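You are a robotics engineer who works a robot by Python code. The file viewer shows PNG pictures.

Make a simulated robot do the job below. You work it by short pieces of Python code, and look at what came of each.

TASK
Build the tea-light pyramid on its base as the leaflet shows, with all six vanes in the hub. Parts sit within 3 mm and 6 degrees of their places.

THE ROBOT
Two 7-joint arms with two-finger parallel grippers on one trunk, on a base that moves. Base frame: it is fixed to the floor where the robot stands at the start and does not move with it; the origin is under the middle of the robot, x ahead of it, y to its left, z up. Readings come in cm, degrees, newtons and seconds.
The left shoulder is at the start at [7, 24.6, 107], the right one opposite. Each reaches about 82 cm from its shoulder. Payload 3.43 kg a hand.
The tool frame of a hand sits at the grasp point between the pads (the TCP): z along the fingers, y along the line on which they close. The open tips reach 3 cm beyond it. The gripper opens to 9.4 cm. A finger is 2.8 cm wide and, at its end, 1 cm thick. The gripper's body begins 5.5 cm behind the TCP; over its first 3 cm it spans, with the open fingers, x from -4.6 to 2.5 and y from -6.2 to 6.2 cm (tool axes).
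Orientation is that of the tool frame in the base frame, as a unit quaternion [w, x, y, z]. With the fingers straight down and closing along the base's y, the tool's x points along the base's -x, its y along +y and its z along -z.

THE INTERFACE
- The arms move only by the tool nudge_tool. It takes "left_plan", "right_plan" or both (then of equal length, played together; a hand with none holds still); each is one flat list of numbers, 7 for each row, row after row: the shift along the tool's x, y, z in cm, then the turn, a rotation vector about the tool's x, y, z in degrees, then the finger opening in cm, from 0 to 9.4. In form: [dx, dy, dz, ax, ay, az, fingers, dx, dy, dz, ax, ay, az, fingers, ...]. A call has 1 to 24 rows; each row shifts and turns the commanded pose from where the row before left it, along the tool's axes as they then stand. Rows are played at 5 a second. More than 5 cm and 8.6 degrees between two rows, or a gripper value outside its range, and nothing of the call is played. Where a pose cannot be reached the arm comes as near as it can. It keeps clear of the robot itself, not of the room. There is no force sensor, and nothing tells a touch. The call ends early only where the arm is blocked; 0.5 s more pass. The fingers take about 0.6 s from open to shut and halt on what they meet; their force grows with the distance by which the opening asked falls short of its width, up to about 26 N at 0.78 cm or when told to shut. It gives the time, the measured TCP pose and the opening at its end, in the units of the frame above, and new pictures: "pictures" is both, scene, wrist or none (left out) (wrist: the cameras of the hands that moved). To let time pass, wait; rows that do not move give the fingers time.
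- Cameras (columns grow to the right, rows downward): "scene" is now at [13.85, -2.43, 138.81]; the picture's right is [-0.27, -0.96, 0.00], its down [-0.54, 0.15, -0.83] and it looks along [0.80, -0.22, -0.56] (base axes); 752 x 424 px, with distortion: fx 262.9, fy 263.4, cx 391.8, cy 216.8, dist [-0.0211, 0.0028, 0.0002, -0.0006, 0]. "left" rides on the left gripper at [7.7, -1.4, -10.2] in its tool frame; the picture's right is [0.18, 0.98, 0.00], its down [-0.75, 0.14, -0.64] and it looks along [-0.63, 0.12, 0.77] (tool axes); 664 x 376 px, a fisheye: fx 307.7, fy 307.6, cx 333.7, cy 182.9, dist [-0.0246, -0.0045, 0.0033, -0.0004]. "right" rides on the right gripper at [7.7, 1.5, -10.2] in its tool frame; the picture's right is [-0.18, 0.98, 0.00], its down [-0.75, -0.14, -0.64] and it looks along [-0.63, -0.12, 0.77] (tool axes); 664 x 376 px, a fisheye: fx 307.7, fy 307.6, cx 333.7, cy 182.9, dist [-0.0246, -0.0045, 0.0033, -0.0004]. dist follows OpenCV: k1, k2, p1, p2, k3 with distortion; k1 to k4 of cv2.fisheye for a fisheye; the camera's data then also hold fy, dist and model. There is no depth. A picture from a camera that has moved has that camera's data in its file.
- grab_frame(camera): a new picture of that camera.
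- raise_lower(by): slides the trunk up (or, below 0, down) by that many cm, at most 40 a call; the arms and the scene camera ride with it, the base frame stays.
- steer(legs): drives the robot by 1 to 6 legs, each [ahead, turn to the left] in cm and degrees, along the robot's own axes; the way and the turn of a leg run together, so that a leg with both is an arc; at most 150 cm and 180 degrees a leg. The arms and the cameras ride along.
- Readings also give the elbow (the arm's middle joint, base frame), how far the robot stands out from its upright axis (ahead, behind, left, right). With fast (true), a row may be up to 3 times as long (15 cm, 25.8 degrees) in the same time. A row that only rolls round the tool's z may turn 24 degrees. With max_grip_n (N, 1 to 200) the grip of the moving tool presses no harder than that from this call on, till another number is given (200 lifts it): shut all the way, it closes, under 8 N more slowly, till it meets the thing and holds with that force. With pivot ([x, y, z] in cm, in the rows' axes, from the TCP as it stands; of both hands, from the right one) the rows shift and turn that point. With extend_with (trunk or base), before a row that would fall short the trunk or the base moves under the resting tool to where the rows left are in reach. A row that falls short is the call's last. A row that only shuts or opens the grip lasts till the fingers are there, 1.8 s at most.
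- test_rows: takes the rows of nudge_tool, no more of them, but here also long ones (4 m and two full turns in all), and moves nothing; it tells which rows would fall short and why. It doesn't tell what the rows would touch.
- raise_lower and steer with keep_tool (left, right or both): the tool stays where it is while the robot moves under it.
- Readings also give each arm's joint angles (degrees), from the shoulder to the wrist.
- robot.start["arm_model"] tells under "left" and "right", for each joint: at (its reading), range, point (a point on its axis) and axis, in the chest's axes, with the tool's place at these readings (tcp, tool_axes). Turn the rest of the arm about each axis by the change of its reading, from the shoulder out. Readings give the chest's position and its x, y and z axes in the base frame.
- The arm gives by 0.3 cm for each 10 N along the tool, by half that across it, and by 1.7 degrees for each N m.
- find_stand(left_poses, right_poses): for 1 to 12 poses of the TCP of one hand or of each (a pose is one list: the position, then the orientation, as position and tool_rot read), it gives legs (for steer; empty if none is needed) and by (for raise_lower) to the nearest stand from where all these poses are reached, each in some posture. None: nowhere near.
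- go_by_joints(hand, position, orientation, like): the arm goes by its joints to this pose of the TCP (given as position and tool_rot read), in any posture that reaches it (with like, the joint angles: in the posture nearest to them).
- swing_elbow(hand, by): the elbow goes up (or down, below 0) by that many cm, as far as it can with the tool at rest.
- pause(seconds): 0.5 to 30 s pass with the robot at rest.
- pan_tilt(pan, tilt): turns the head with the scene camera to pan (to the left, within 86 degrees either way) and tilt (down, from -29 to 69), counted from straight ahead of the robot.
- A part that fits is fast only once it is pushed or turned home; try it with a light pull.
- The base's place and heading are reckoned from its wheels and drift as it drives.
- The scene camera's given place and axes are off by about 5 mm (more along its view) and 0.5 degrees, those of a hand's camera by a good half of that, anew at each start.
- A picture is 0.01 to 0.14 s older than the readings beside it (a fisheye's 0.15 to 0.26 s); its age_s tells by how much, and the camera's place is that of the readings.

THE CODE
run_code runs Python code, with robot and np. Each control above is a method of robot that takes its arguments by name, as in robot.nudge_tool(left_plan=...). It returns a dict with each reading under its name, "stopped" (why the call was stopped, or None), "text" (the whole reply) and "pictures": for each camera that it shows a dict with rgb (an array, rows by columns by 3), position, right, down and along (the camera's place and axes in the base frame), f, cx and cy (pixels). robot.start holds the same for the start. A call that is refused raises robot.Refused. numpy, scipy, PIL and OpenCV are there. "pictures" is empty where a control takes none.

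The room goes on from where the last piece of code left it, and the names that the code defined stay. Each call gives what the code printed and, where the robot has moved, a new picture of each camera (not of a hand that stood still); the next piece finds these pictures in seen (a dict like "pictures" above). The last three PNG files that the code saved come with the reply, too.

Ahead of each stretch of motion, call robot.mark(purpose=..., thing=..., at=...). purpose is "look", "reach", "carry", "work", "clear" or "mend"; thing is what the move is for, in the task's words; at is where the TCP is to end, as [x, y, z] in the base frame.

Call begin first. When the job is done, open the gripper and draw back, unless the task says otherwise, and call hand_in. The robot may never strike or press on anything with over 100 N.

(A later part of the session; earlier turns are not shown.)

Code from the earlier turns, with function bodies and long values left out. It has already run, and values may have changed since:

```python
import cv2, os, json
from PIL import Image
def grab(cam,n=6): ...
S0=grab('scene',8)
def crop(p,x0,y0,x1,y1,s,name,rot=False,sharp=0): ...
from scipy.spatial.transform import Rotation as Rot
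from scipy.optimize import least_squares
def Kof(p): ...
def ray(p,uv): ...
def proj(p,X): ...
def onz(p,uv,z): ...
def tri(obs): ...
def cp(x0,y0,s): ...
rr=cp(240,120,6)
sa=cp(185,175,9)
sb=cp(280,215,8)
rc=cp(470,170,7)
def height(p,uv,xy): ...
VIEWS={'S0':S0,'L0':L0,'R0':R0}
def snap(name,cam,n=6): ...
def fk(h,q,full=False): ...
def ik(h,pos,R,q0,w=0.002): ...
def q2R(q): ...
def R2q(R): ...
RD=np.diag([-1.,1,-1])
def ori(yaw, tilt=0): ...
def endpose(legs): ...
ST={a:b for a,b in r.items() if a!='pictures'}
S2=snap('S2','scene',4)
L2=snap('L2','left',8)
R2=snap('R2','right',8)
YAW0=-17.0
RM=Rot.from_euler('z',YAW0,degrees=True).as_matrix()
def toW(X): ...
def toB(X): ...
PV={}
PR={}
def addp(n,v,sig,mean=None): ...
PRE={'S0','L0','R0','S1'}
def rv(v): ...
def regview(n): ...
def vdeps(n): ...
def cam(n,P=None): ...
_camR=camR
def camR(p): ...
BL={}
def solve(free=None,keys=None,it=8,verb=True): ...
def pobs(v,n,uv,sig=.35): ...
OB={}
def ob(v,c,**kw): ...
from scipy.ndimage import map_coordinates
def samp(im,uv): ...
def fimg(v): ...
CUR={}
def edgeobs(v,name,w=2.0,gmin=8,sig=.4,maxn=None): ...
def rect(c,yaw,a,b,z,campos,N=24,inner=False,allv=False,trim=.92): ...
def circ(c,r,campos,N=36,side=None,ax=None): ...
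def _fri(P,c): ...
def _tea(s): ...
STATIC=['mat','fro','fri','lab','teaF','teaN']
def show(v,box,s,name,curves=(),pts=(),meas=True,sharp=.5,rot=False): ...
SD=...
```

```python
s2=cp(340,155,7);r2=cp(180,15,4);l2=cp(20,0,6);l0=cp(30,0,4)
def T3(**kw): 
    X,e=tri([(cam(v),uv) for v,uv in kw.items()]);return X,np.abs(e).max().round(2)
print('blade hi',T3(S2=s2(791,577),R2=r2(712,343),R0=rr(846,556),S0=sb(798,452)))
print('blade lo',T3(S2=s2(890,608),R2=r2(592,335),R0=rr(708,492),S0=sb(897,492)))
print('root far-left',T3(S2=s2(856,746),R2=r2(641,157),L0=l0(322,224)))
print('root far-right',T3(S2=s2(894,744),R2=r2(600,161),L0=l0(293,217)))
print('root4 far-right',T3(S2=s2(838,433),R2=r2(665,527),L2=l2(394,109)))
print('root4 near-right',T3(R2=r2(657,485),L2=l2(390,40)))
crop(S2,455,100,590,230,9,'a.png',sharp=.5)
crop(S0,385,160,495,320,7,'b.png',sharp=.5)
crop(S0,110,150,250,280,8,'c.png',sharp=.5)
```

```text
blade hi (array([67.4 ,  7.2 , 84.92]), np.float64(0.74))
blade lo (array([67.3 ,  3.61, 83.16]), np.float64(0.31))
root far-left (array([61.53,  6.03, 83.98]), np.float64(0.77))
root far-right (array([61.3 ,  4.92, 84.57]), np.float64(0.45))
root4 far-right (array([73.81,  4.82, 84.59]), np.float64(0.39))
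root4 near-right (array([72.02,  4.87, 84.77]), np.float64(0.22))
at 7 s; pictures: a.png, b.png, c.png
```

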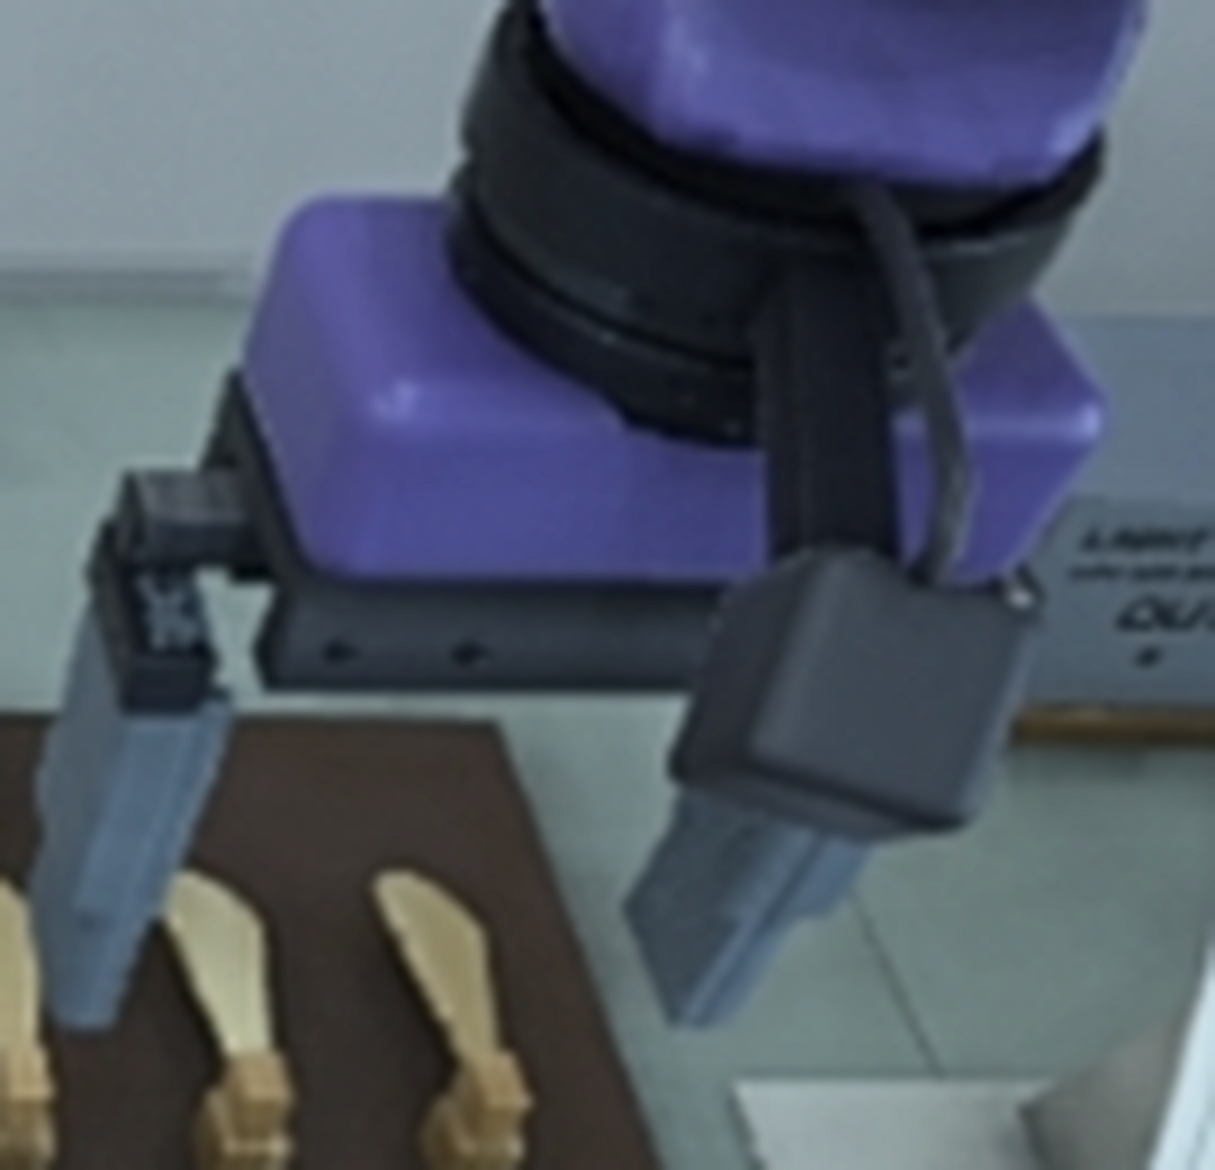

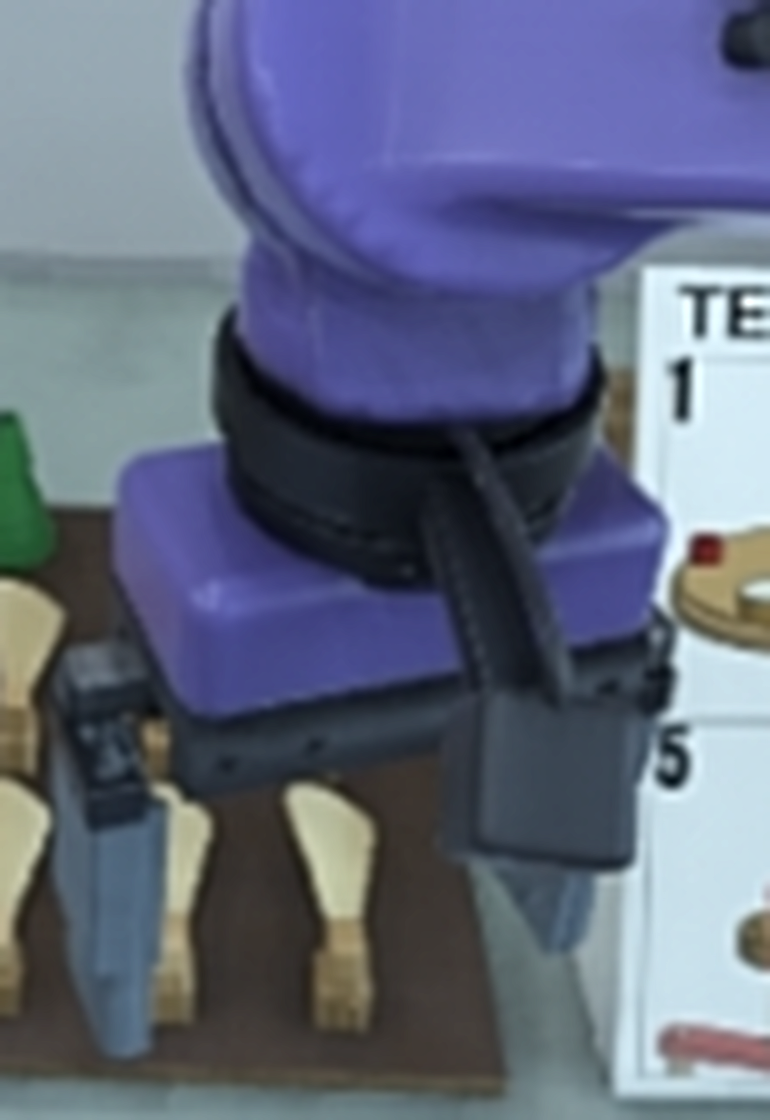

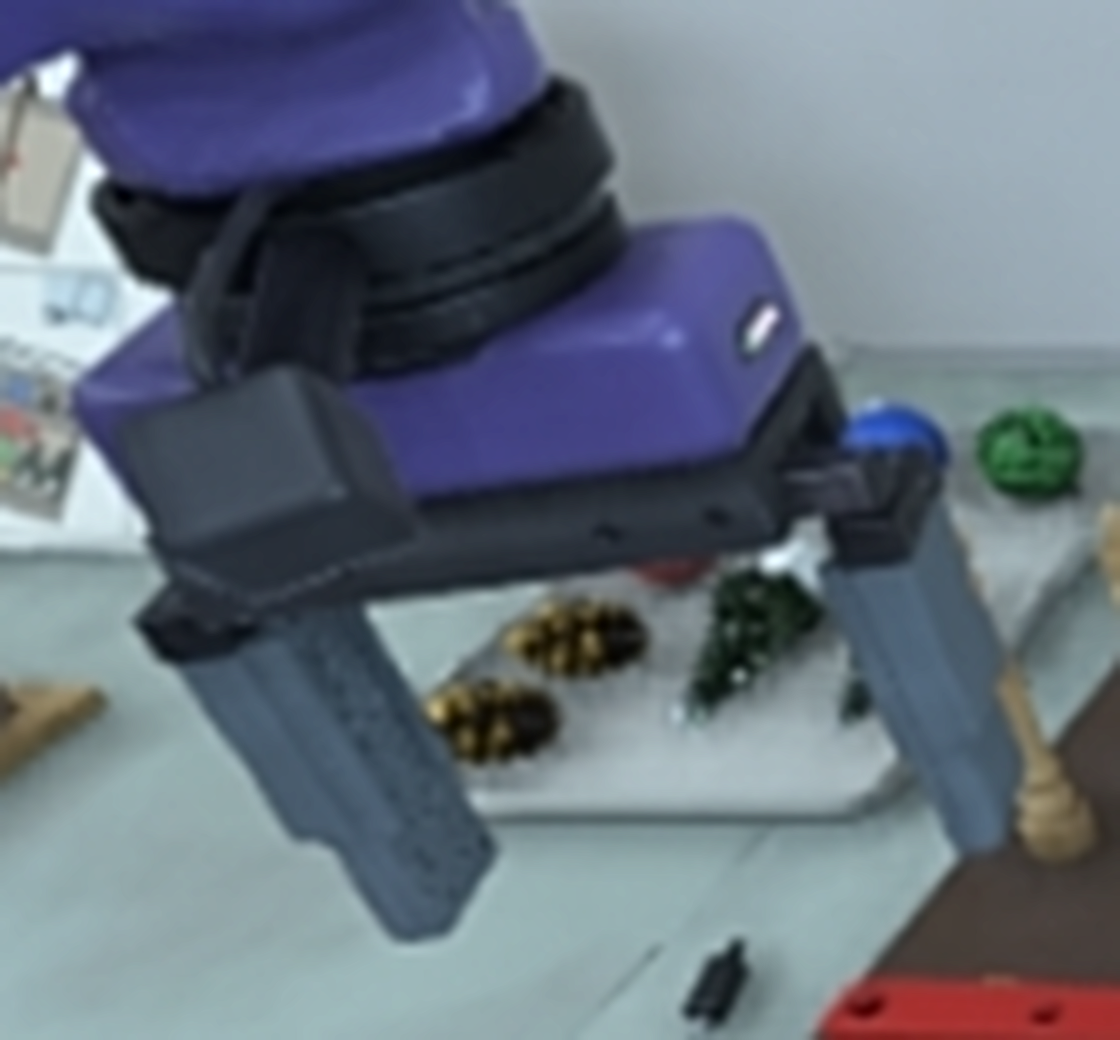

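```python
from scipy.spatial.transform import Slerp
def meas(h,st=None):
    st=st or ST;return toW(st[h+'_position']),RM.T@q2R(st[h+'_tool_rot'])
def ypr(R):  # deviation from straight-down, as yaw, then tilt, roll
    e=Rot.from_matrix(R@RD.T).as_euler('ZYX',degrees=True);return np.array([e[0],-e[1],e[2]])
CMD={h:[*meas(h),9.4] for h in('left','right')}
def mkrows(h,wps,speed=14,wspeed=35,n=None,ease=True,blend=True):
    """wps: list of (p,R,grip); smooth path through them from the commanded pose"""
    p0,R0,g0=CMD[h];Ps=[p0];Rs=[R0];Gs=[g0]
    for p,R,g in wps:
        Ps.append(Ps[-1] if p is None else np.array(p,float));Rs.append(Rs[-1] if R is None else R);Gs.append(Gs[-1] if g is None else g)
    T=[0]
    for i in range(1,len(Ps)):
        T.append(T[-1]+max(np.linalg.norm(Ps[i]-Ps[i-1])/speed,np.degrees(Rot.from_matrix(Rs[i-1].T@Rs[i]).magnitude())/wspeed,abs(Gs[i]-Gs[i-1])/20,.02))
    T=np.array(T);sl=Slerp(T,Rot.from_matrix(np.array(Rs)));Ps=np.array(Ps)
    N=n or max(1,int(np.ceil(T[-1]*5))+(2 if ease and T[-1]>.25 else 0))
    if ease and N>3:
        v=np.ones(N);v[0]=v[-1]=.33;v[1]=v[-2]=.72
    else: v=np.ones(N)
    ts=np.minimum(np.cumsum(v)/v.sum()*T[-1],T[-1])
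    rows=[];p,R=p0,R0;poses=[]
    for t in ts:
        q=np.array([np.interp(t,T,Ps[:,k]) for k in range(3)]);Q=sl(t).as_matrix();g=float(np.interp(t,T,Gs))
        rows.append([*(R.T@(q-p)),*Rot.from_matrix(R.T@Q).as_rotvec(degrees=True),g]);p,R=q,Q;poses.append((p,R,g))
    return np.array(rows),poses
def flat(rows): return [round(float(x),4) for x in np.array(rows).ravel()]
def test(h,wps,**k):
    rows,_=mkrows(h,wps,**k);print(len(rows),'rows, max',np.linalg.norm(rows[:,:3],axis=1).max().round(2),np.linalg.norm(rows[:,3:6],axis=1).max().round(2));print(robot.test_rows(**{h+'_plan':flat(rows[:24])})['text'])
def report(h):
    p,R=meas(h);print(h,'at',p,'ypr',ypr(R),'w',ST[h+'_width'],'| meas-cmd',p-CMD[h][0],Rot.from_matrix(R@CMD[h][1].T).as_rotvec(degrees=True),'| q',ST[h+'_joint angles'],'chest z',ST['chest position'][2],'t',ST['clock'])
def play(plans,**kw):
    global ST
    n=max(len(r) for r,_ in plans.values())
    for a in range(0,n,24):
        r=robot.nudge_tool(**{h+'_plan':flat(v[0][a:a+24]) for h,v in plans.items()},**kw)
        ST={a_:b for a_,b in r.items() if a_!='pictures'}
        if r['stopped']:
            print('STOPPED',r['text'])
            for h in plans: CMD[h]=[*meas(h),plans[h][1][min(a+23,n-1)][2]]
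            return r
        for h,v in plans.items(): CMD[h]=list(v[1][min(a+23,n-1)])
    for h in plans: report(h)
    return r
def move(h,wps,kw={},**k): return play({h:mkrows(h,wps,**k)},**kw)
def mark(purpose,thing,p): robot.mark(purpose=purpose,thing=thing,at=[round(float(x),1) for x in toB(p)])
def look(name,c,n=8,static=True):
    snap(name,c,n);regview(name)
    if c=='scene': PR['v_'+name]=(np.zeros(6),np.array([.07]*3+[.12]*3))
    if static:
        for w in(3,1.5):
            for s_ in STATIC: edgeobs(name,s_,w)
            solve(free=['v_'+name],verb=False)
    if c!='scene':
        p,R=meas(c);v=VIEWS[name];print(name,'mount',R.T@(v['p0']-p),Rot.from_matrix(R.T@v['R0']).as_rotvec(degrees=True),'corr',PV['v_'+name])
print(PV['shT'],PV['shB'],PV['treeT'],ypr(CMD['left'][1]),ypr(CMD['right'][1]))
tgt=np.r_[PV['shT'][:2],106.0]
test('left',[(tgt,ori(0),3.5),(tgt-[0,0,8.5],None,None)])
mark('reach','shaft with turntable',tgt)
r=move('left',[(tgt,ori(0),3.5)]);print(r['text'])
look('L3','left');look('S3','scene',3)
```

```text
[ 85.29  37.38 101.42] [85.13 37.35 84.17] [87.33  6.48 88.85] [ 0.56 -0.    0.  ] [0.56 0.1  0.13]
10 rows, max 2.58 0.12
every row is in reach
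left at [ 85.37  37.5  105.98] ypr [-0.14  0.13 -0.1 ] w 3.51 | meas-cmd [ 0.08  0.11 -0.02] [-0.1  -0.13 -0.14] | q [120.7, 4.6, 44.0, 34.6, -0.2, -116.1, 57.4] chest z 106.97 t 9.3
clock: 9.3
left_position: [92.6, 10.9, 105.98]
left_tool_rot: [0.001, 0.149, 0.989, -0.001]
left_width: 3.51
left_joint angles: [120.7, 4.6, 44.0, 34.6, -0.2, -116.1, 57.4]
left_elbow: [64.34, 28.87, 119.91]
right_position: [58.88, -12.29, 107.87]
right_tool_rot: [0.002, 0.143, 0.99, 0.0]
right_width: 9.4
right_joint angles: [163.1, 36.8, 43.6, 114.8, -9.0, -97.3, 79.1]
right_elbow: [29.6, -28.81, 129.34]
left joints allow a turn about the tool's z of: [250.0, -120.0]
trunk travel left (down, up): [-65.0, 19.0]
robot x, y, heading: [25.9, 14.61, -16.5]
stands out: [70.9, 27.2, 32.5, 48.0]
chest position: [25.7, 14.35, 106.97]
chest axes: [[0.9587, -0.2845, -0.0002], [0.2845, 0.9587, 0.0], [0.0002, -0.0001, 1.0]]
head pan, tilt: [0.1, 52.0]
L3 mount [  7.91  -1.5  -10.14] [-33.32 -27.62  75.95] corr [-0.01  0.01  0.01 -0.02  0.01  0.1 ]
at 9 s; pictures: scene, left
```

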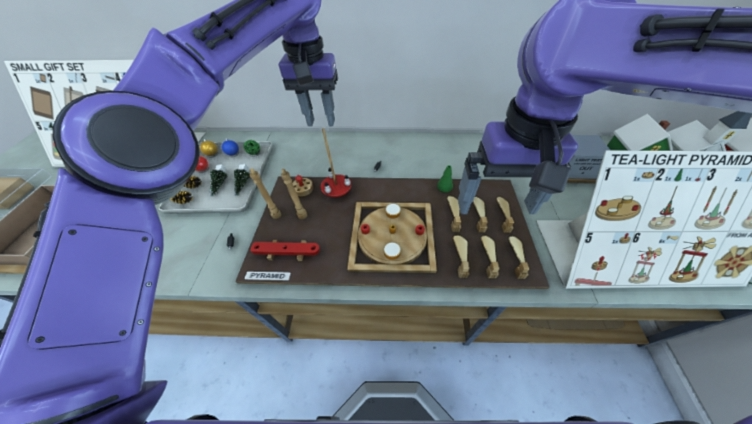

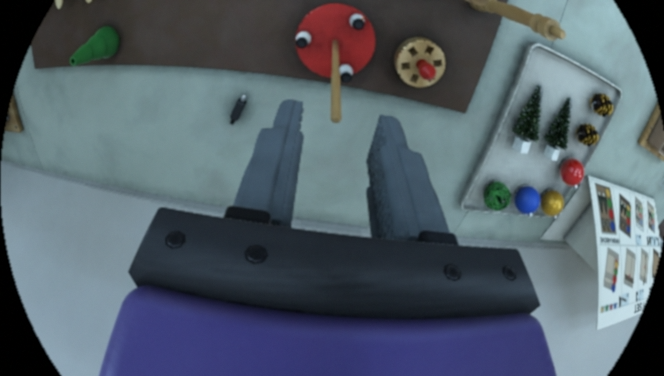

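```python
def cyl(a,b,r,campos,N=20,r2=None,lo=0,hi=1):
    a=np.array(a,float);b=np.array(b,float);s=np.linspace(lo,hi,N)[:,None];C=a+(b-a)*s;d=(b-a)/np.linalg.norm(b-a)
    rr_=r if r2 is None else r+(r2-r)*s
    v=campos-C;v-=np.outer(v@d,d);D=np.linalg.norm(v,axis=1)[:,None];v/=D;n=np.cross(d,v)
    k=rr_/D;X=np.vstack([C+rr_*(k*v+sg*np.sqrt(1-k*k)*n) for sg in(1,-1)])
    return X,np.tile(d,(2*N,1)),np.ones(2*N,bool)
addp('sh0',[85.15,37.35,84.15,85.3,37.38,101.4,.25,3.3],[1,1,1,1,1,1,.1,.5])
CUR['sh0']=(['sh0'],lambda P,c:cyl(P['sh0'][:3],P['sh0'][3:6],P['sh0'][6],c,N=30,lo=.1,hi=.95))
CUR['pl0']=(['sh0'],lambda P,c:circ(P['sh0'][:3],P['sh0'][7],c,N=48,side='far'))
BL[('sh0z',)]=(['sh0','shT'],lambda P:(P['sh0'][3:6]-P['shT'])/.05,None)
ims=[show('L3',(270,0,460,130),7,'a.png',['sh0','pl0']+STATIC)]
crop(VIEWS['L3'],240,90,440,240,7,'b.png',sharp=.5)
a=cv2.resize(VIEWS['L2']['rgb'][80:230,170:270],None,fx=7,fy=7,interpolation=cv2.INTER_LANCZOS4);b=cv2.resize(VIEWS['L2']['rgb'][90:240,400:500],None,fx=7,fy=7,interpolation=cv2.INTER_LANCZOS4)
Image.fromarray(np.hstack([a,b])).save('c.png')
```

```text
at 9 s; pictures: a.png, b.png, c.png
```

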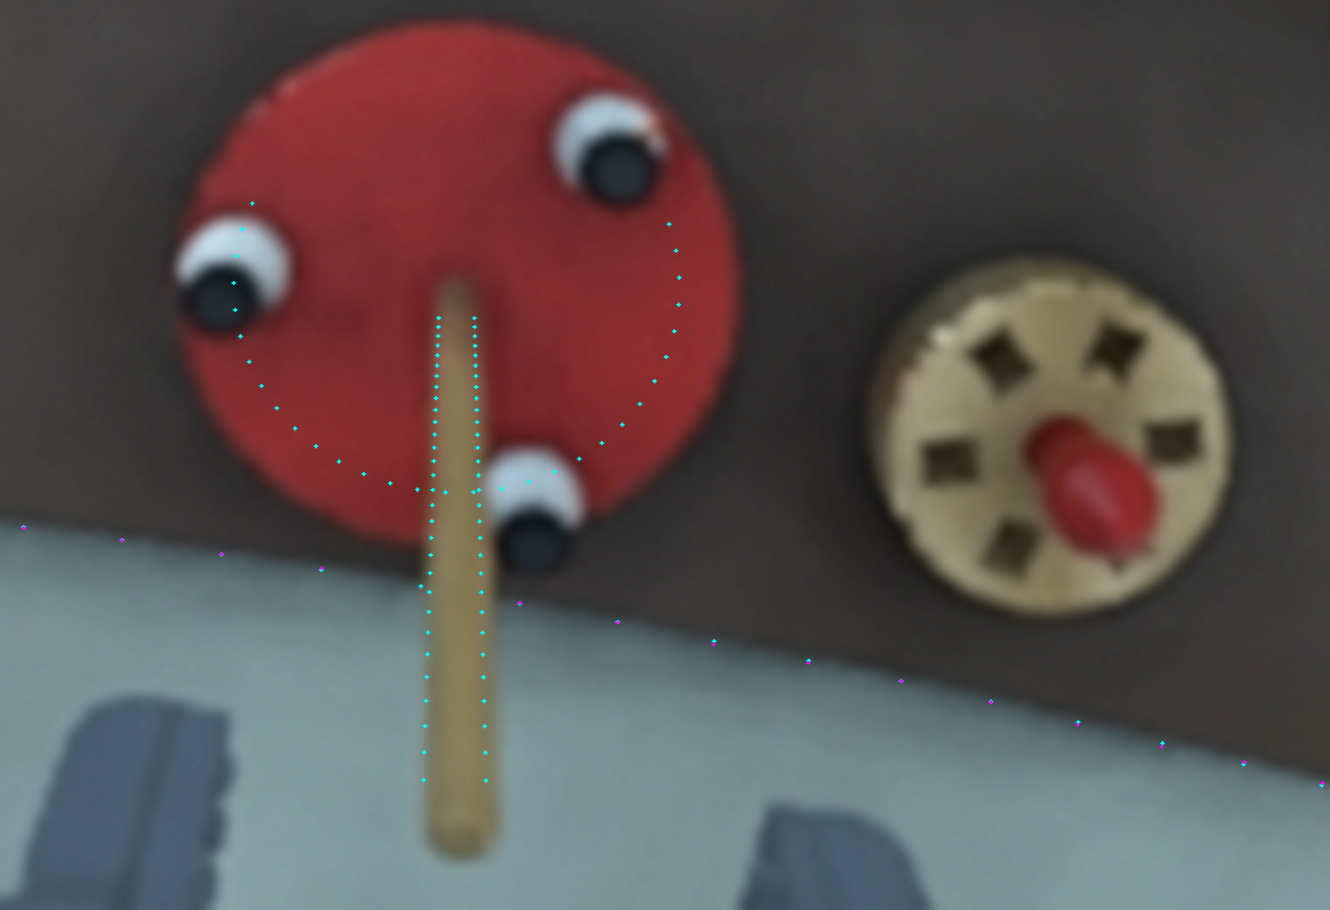

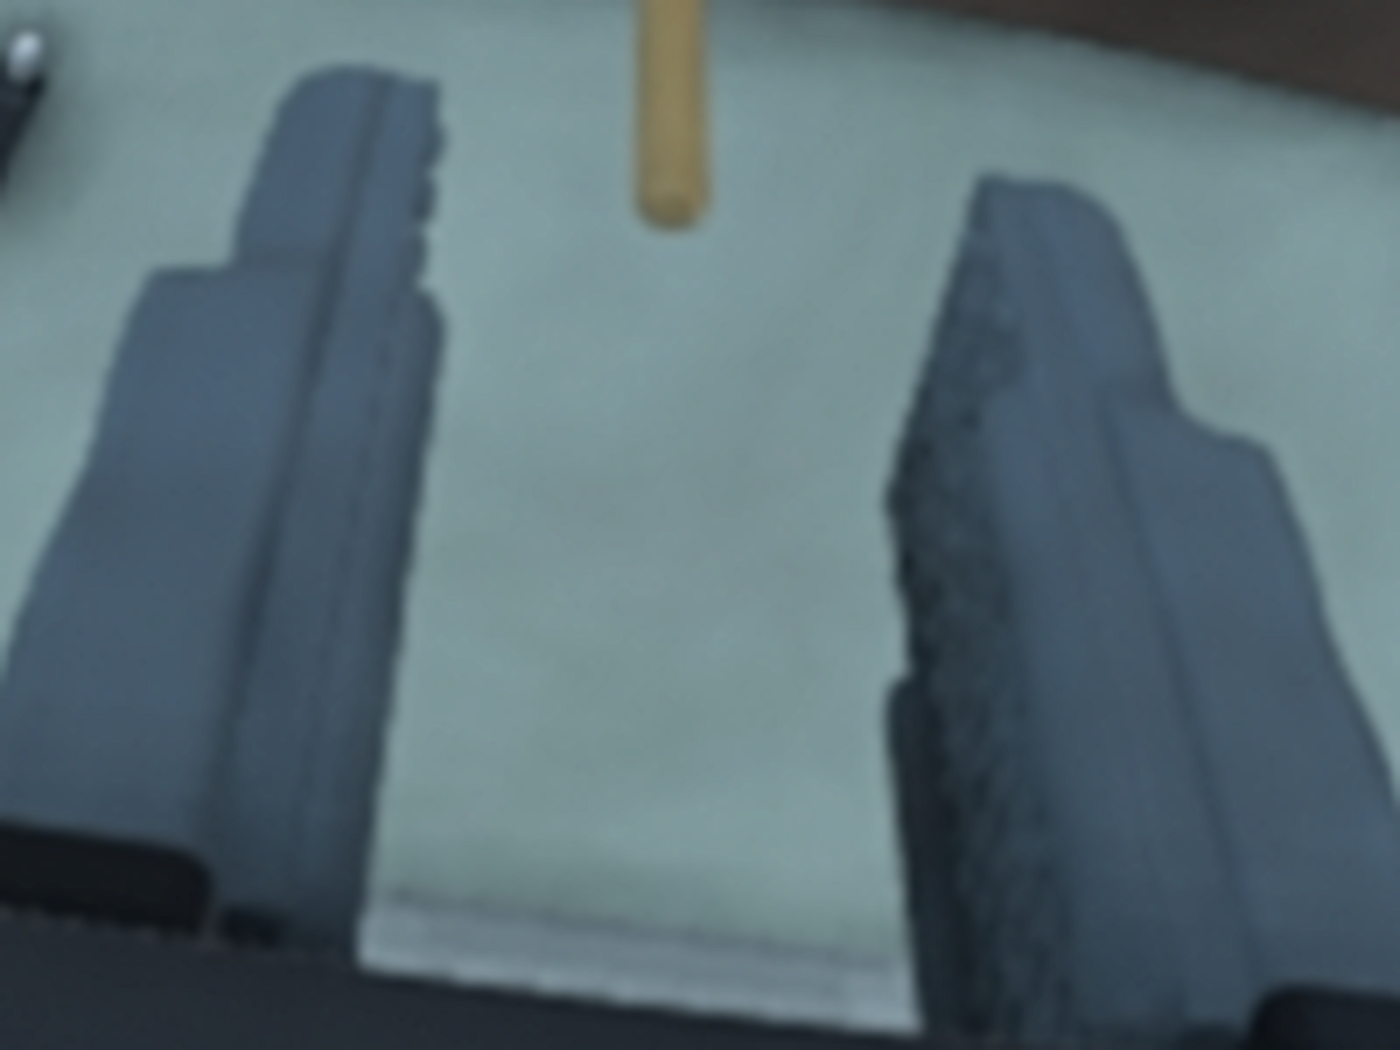

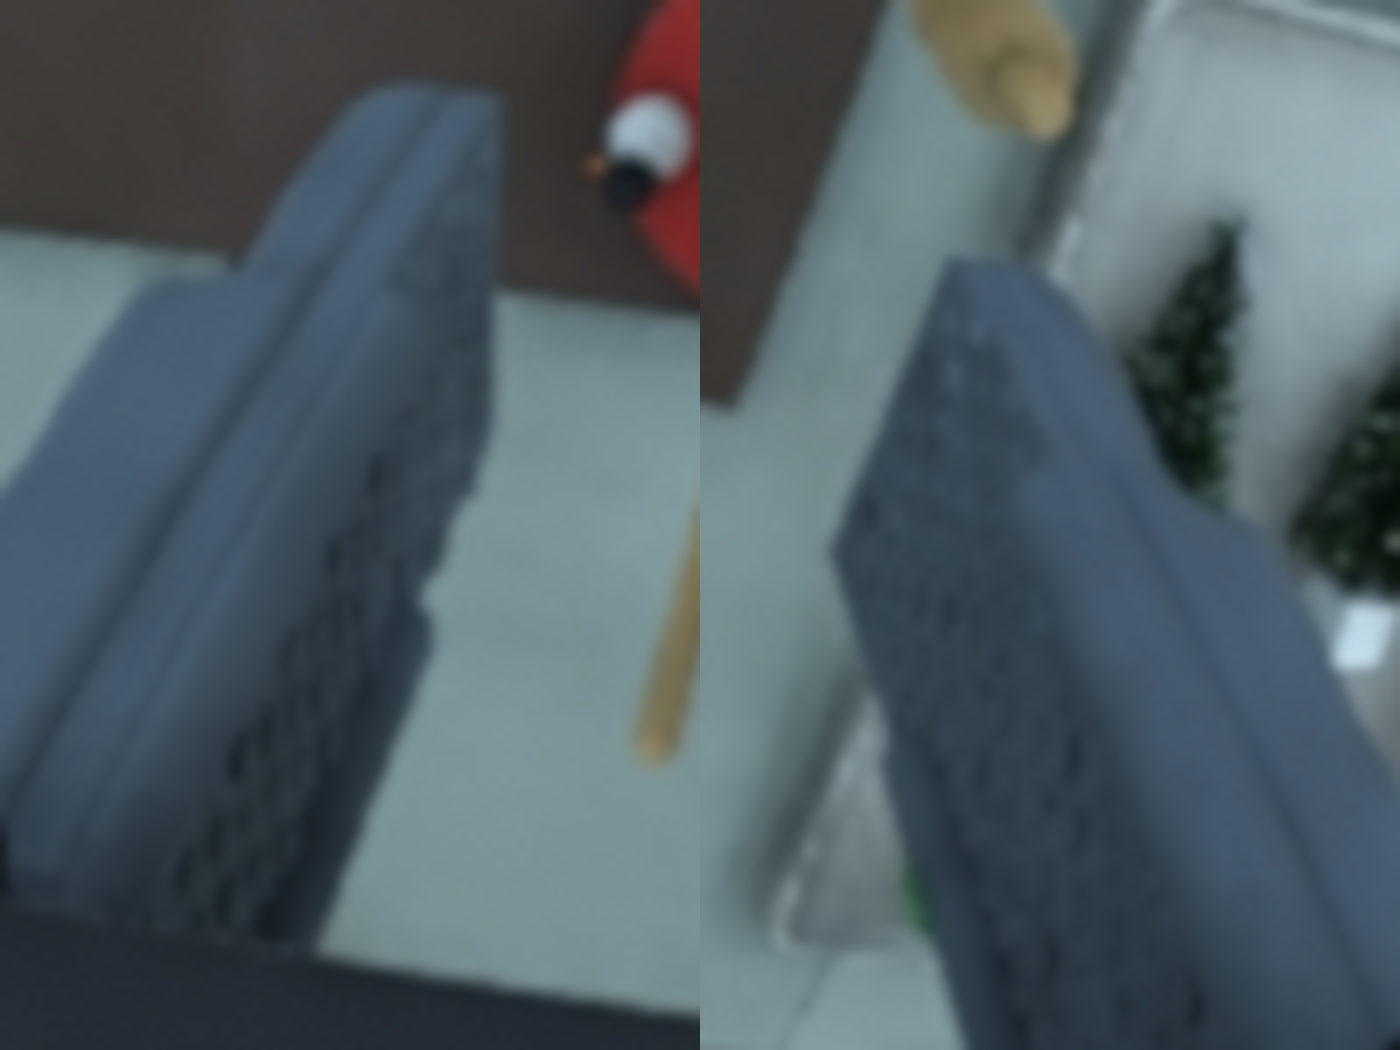

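```python
def mountstats(h):
    ps=[];rs=[]
    for n,v in VIEWS.items():
        if v['cam']==h:
            p,R=meas(h,v['st']);ps.append(R.T@(v['p0']-p));rs.append(R.T@v['R0'])
    return np.array(ps),Rot.from_matrix(np.array(rs)).mean().as_matrix()
MP={'left':np.array([7.73,-1.44,-10.17]),'right':np.array([7.73,1.45,-10.17])}
MR={h:mountstats(h)[1] for h in MP}
print(MR['left'].T.round(3),MR['right'].T.round(3))
def tcam(h,P=None):  # the camera in its tool frame
    P=P or PV;v=VIEWS['L0' if h=='left' else 'R0'];m=P['m_'+h]
    c={k:v[k] for k in('f','fy','cx','cy','dist','model')};c['position']=MP[h]+MR[h]@m[:3];c['R']=MR[h]@rv(m[3:]);return c
def tool(n,P=None):  # tool pose that goes with a view
    P=P or PV;h=VIEWS[n]['cam'];c=cam(n,P);t=tcam(h,P);R=c['R']@t['R'].T;return c['position']-R@t['position'],R
a3=cp(240,90,7);a2=cp(170,80,7);b2=cp(400,90,7)
FO=[(1,-1,3.51,a3(440,80)),(1,1,3.51,a3(980,174)),(1,-1,9.39,a2(503,96)),(1,1,9.39,b2(247,260)),(-1,1,3.51,a3(886,497)),(-1,1,9.39,b2(132,552)),(-1,-1,9.39,a2(495,425))]
def ff(x): return np.concatenate([proj(tcam('left'),[x[0]+s*x[3],x[1]+t*(w/2+x[4]),x[2]])-uv for s,t,w,uv in FO])
r=least_squares(ff,[0,0,3,1.4,0]);print(r.x,r.fun)
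PV['sh0'][6:]=[.3,4.15];PR['sh0'][0][6:]=[.3,4.15]
for w in(3,1.5):
    for v in('L2','L3','R2','S2','S3','S1','S0'):
        edgeobs(v,'sh0',min(w,1.5) if v[0]=='L' else 1.2);edgeobs(v,'pl0',w,gmin=5)
    SD=solve()
for n in['sh0','m_left','m_right','m_scene','tea','mat','v_L3']:print(n,PV[n],SD[n])
print(tool('L3')[0],ypr(tool('L3')[1]))
r=least_squares(ff,[0,0,3,1.4,0]);print(r.x,r.fun)
show('L3',(270,0,460,130),7,'a.png',['sh0','pl0']);show('R2',(500,130,620,270),7,'b.png',['sh0','pl0']);
```

```text
[[ 0.18  0.98 -0.  ]
 [-0.75  0.14 -0.64]
 [-0.63  0.12  0.77]] [[-0.18  0.98  0.  ]
 [-0.75 -0.14 -0.64]
 [-0.63 -0.12  0.77]]
[-0.    0.    2.94  1.35  0.09] [ 0.14  0.45  0.2   0.03 -0.19  0.35  0.41 -0.69  0.16 -0.95 -0.48 -0.31 -0.21  1.03]
iters 7 cost 305.5
iters 3 cost 297.4
sh0 [ 85.32  37.38  83.69  85.32  37.43 101.41   0.31   4.22] [0.17 0.15 0.19 0.17 0.15 0.16 0.   0.02]
m_left [-0.07  0.14  0.19  0.08 -0.18 -0.02] [0.14 0.14 0.13 0.08 0.1  0.11]
m_right [ 0.06 -0.09 -0.21 -0.04  0.3  -0.12] [0.14 0.12 0.13 0.07 0.1  0.11]
m_scene [ 0.19  0.13  0.21  0.12 -0.06 -0.18] [0.14 0.13 0.17 0.07 0.11 0.11]
tea [70.21 21.44 -0.37  5.93  1.82 84.38] [0.14 0.13 0.17 0.03 0.01 0.18]
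mat [74.32 21.39 -0.34 16.94 35.09 80.88] [0.71 0.13 0.13 0.71 0.14 0.19]
v_L3 [-0.01 -0.02  0.03 -0.01  0.    0.06] [0.04 0.04 0.04 0.05 0.06 0.05]
[ 85.17  37.43 105.97] [-0.06  0.13 -0.1 ]
[-0.02  0.02  2.92  1.35  0.09] [ 0.16  0.41  0.22  0.08 -0.16  0.25  0.4  -0.59  0.14 -0.93 -0.53 -0.23 -0.23  0.92]
at 9 s; pictures: a.png, b.png
```

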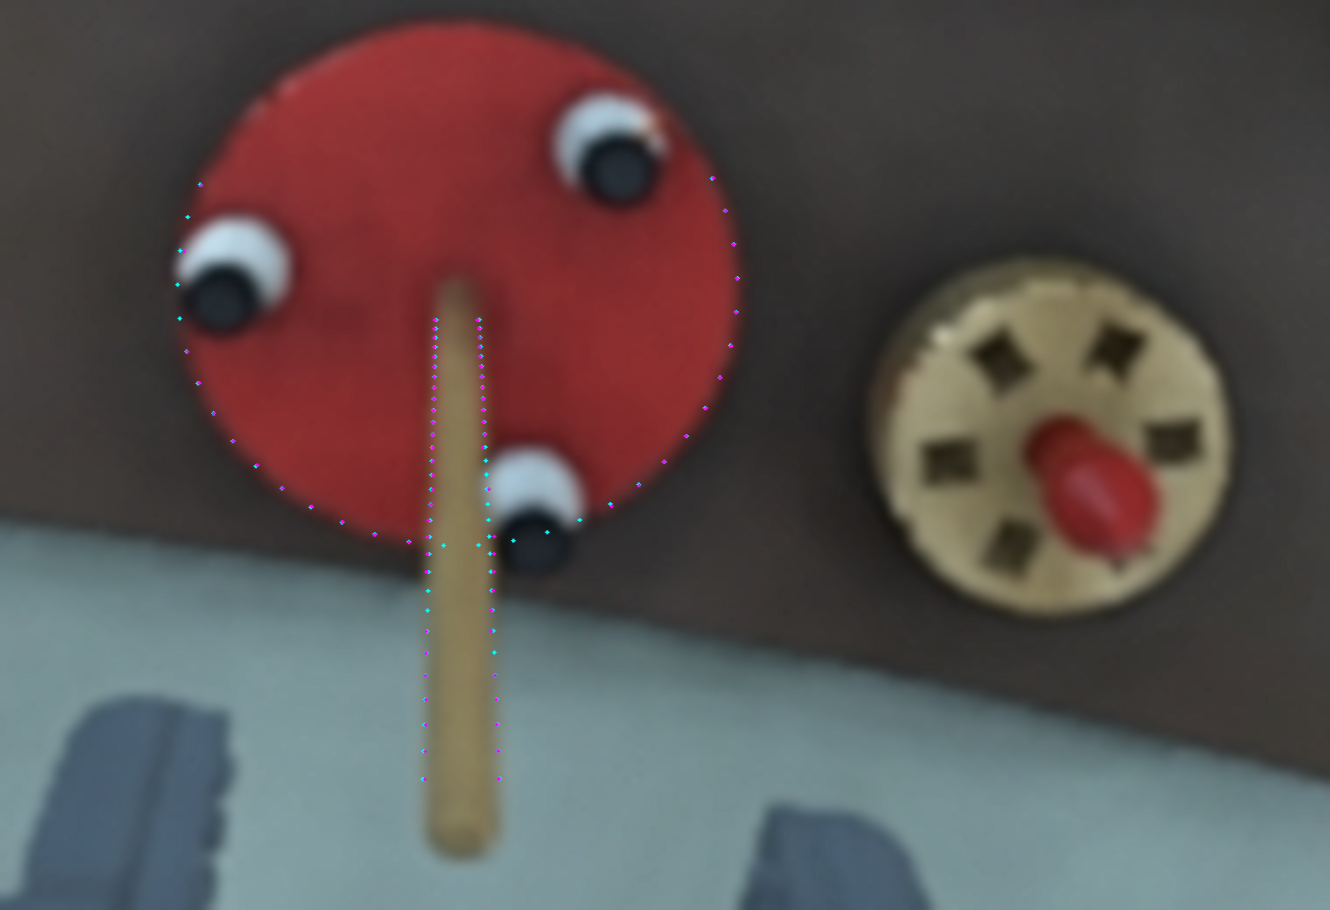

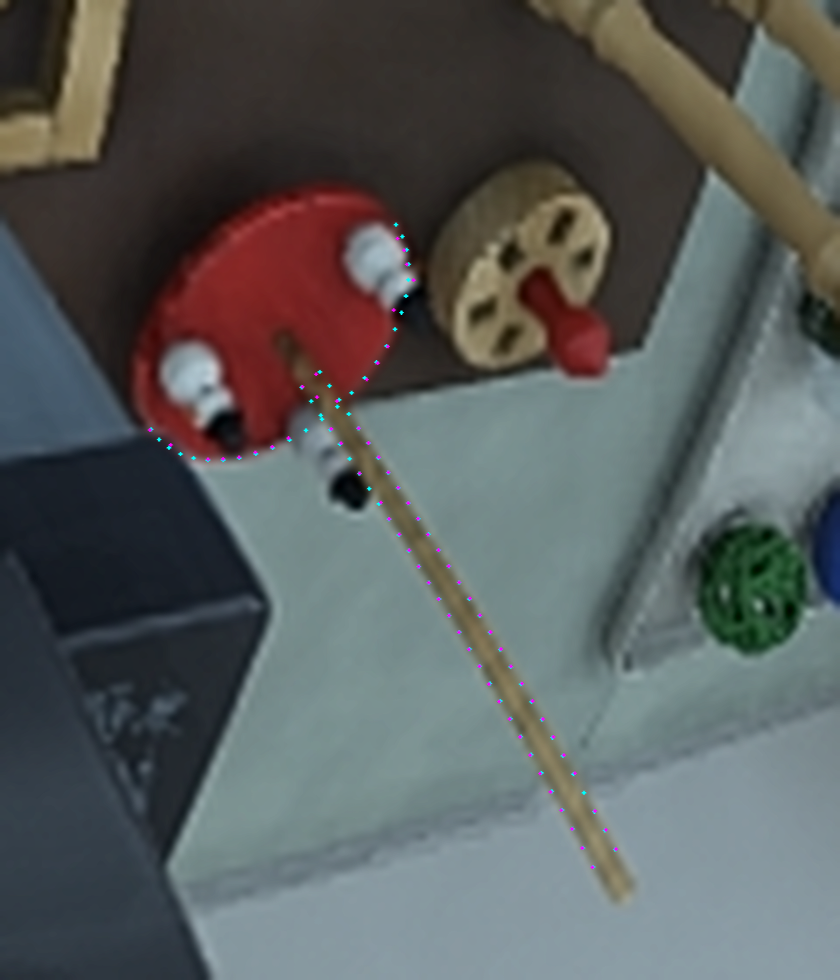

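```python
addp('fin',[2.98,1.37,.06],[.05,.04,.05])
def finobs(h,key,FO):
    def f(P):
        c=tcam(h,P);x=P['fin'];return np.concatenate([proj(c,[s*x[1],t*(w/2+x[2]),x[0]])-uv for s,t,w,uv in FO])/.7
    BL[('fin',h,key)]=(['m_'+h,'fin'],f,2.5)
finobs('left',0,FO)
SD=solve();print(PV['fin'],PV['m_left'],SD['m_left'],PV['sh0'])
OFF={h:np.zeros(3) for h in CMD};OFR={h:np.eye(3) for h in CMD}
def sync(n,rot=False):
    h=VIEWS[n]['cam'];p,R=tool(n);OFF[h]=CMD[h][0]-p
    if rot: OFR[h]=CMD[h][1]@R.T
    print('true',p,ypr(R),'off',OFF[h],Rot.from_matrix(CMD[h][1]@R.T).as_rotvec(degrees=True))
def W(h,wps): return [(None if p is None else np.array(p,float)+OFF[h],None if R is None else OFR[h]@R,g) for p,R,g in wps]
def go(h,wps,kw={},**k): return move(h,W(h,wps),kw,**k)
def grip(h,g,f=None):
    rows=np.array([[0,0,0,0,0,0,g]]);return play({h:(rows,[(CMD[h][0],CMD[h][1],g)])},**({'max_grip_n':f} if f else {}))
sync('L3')
s=PV['sh0'];tgt=np.array([s[3],s[4]-.01,97.8])
mark('reach','shaft with turntable',tgt)
go('left',[(np.r_[tgt[:2],103.5],None,3.0),(tgt,None,1.6)],speed=10)
grip('left',0,20)
look('L4','left');sync('L4')
show('L4',(220,0,480,230),5,'a.png',['sh0','pl0']+STATIC);
```

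```text
iters 3 cost 302.0
[2.97 1.36 0.09] [-0.1   0.09  0.21  0.09 -0.15 -0.07] [0.02 0.04 0.09 0.08 0.08 0.09] [ 85.29  37.36  83.66  85.29  37.41 101.37   0.31   4.22]
true [ 85.17  37.44 105.98] [-0.06  0.13 -0.09] off [ 0.12 -0.05  0.02] [0.09 0.13 0.06]
left at [85.48 37.29 97.84] ypr [-0.02 -0.02  0.11] w 1.61 | meas-cmd [ 0.07 -0.05  0.02] [ 0.11  0.02 -0.02] | q [118.1, 8.4, 42.8, 46.8, -10.1, -100.2, 53.5] chest z 106.75 t 11.5
left at [85.5  37.29 97.85] ypr [-0.02 -0.03  0.23] w 0.5 | meas-cmd [ 0.09 -0.06  0.03] [ 0.23  0.03 -0.02] | q [118.1, 8.4, 42.8, 46.7, -10.1, -100.2, 53.5] chest z 106.75 t 12.4
L4 mount [  7.9   -1.45 -10.09] [-33.23 -27.7   75.84] corr [-0.    0.01  0.01  0.08 -0.01 -0.11]
true [85.34 37.28 97.78] [-0.05 -0.01  0.17] off [0.07 0.07 0.04] [-0.17 -0.01  0.05]
at 12 s; pictures: scene, left, a.png
```

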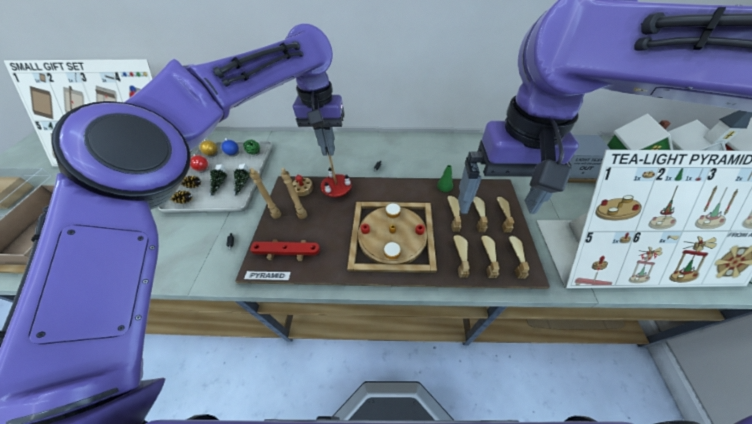

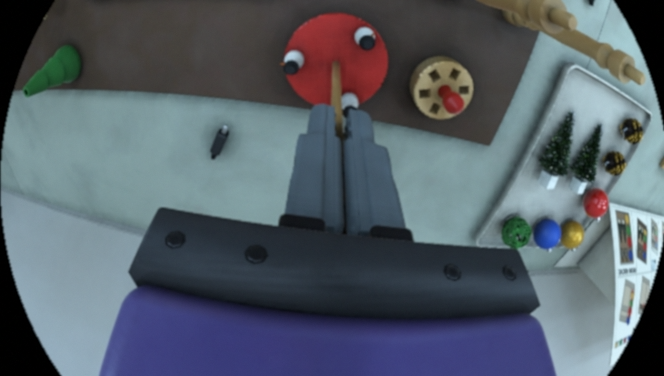

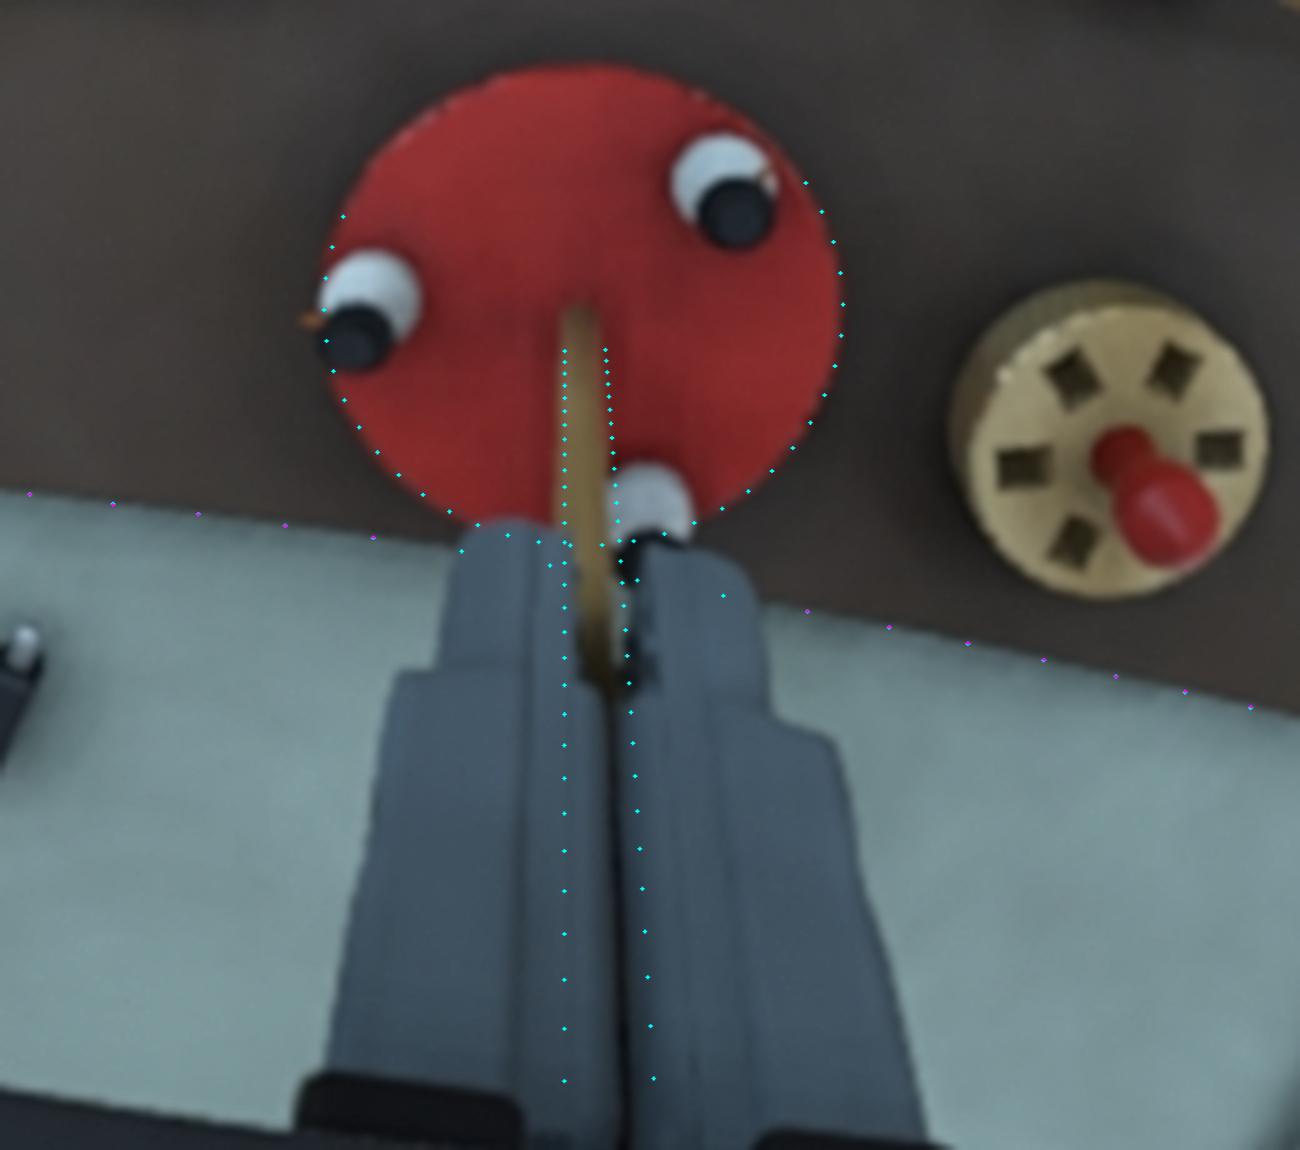

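```python
C=np.array([*PV['tea'][:2]]);print(C,PV['brg'],PV['sL'],PV['sR'])
p=CMD['left'][0]-OFF['left']
tgt=np.r_[C,103.3]
mark('carry','shaft with turntable',np.r_[C,100.])
go('left',[(p+[0,0,3.2],None,0),(p+[-2,-2,5.8],None,0),(tgt+[2,2,.4],None,0),(tgt,None,0)],speed=11)
look('L5','left');sync('L5');look('S5','scene',4);look('R5','right')
show('L5',(200,0,500,200),5,'a.png',STATIC);crop(VIEWS['S5'],340,150,450,280,9,'b.png',sharp=.5);crop(VIEWS['R5'],420,40,560,170,8,'c.png',sharp=.5)
```

```text
[70.21 21.42] [70.07 21.37 85.1 ] [70.16 28.02 84.61] [70.12 14.76 84.57]
left at [ 70.26  21.51 103.38] ypr [-0.02  0.1   0.13] w 0.5 | meas-cmd [-0.01  0.03  0.04] [ 0.13 -0.1  -0.02] | q [140.0, 3.2, 49.8, 79.8, -5.6, -90.8, 76.2] chest z 106.99 t 15.6
L5 mount [  7.94  -1.6  -10.28] [-33.28 -27.5   75.86] corr [ 0.09  0.12 -0.2   0.05 -0.12 -0.12]
true [ 70.15  21.49 103.29] [0.   0.12 0.19] off [ 0.12 -0.    0.05] [-0.19  0.12 -0.  ]
R5 mount [  7.78   1.39 -10.21] [-28.88 -34.85  96.1 ] corr [-0.01 -0.02 -0.02  0.01 -0.01 -0.  ]
at 16 s; pictures: scene, left, a.png, b.png, c.png
```

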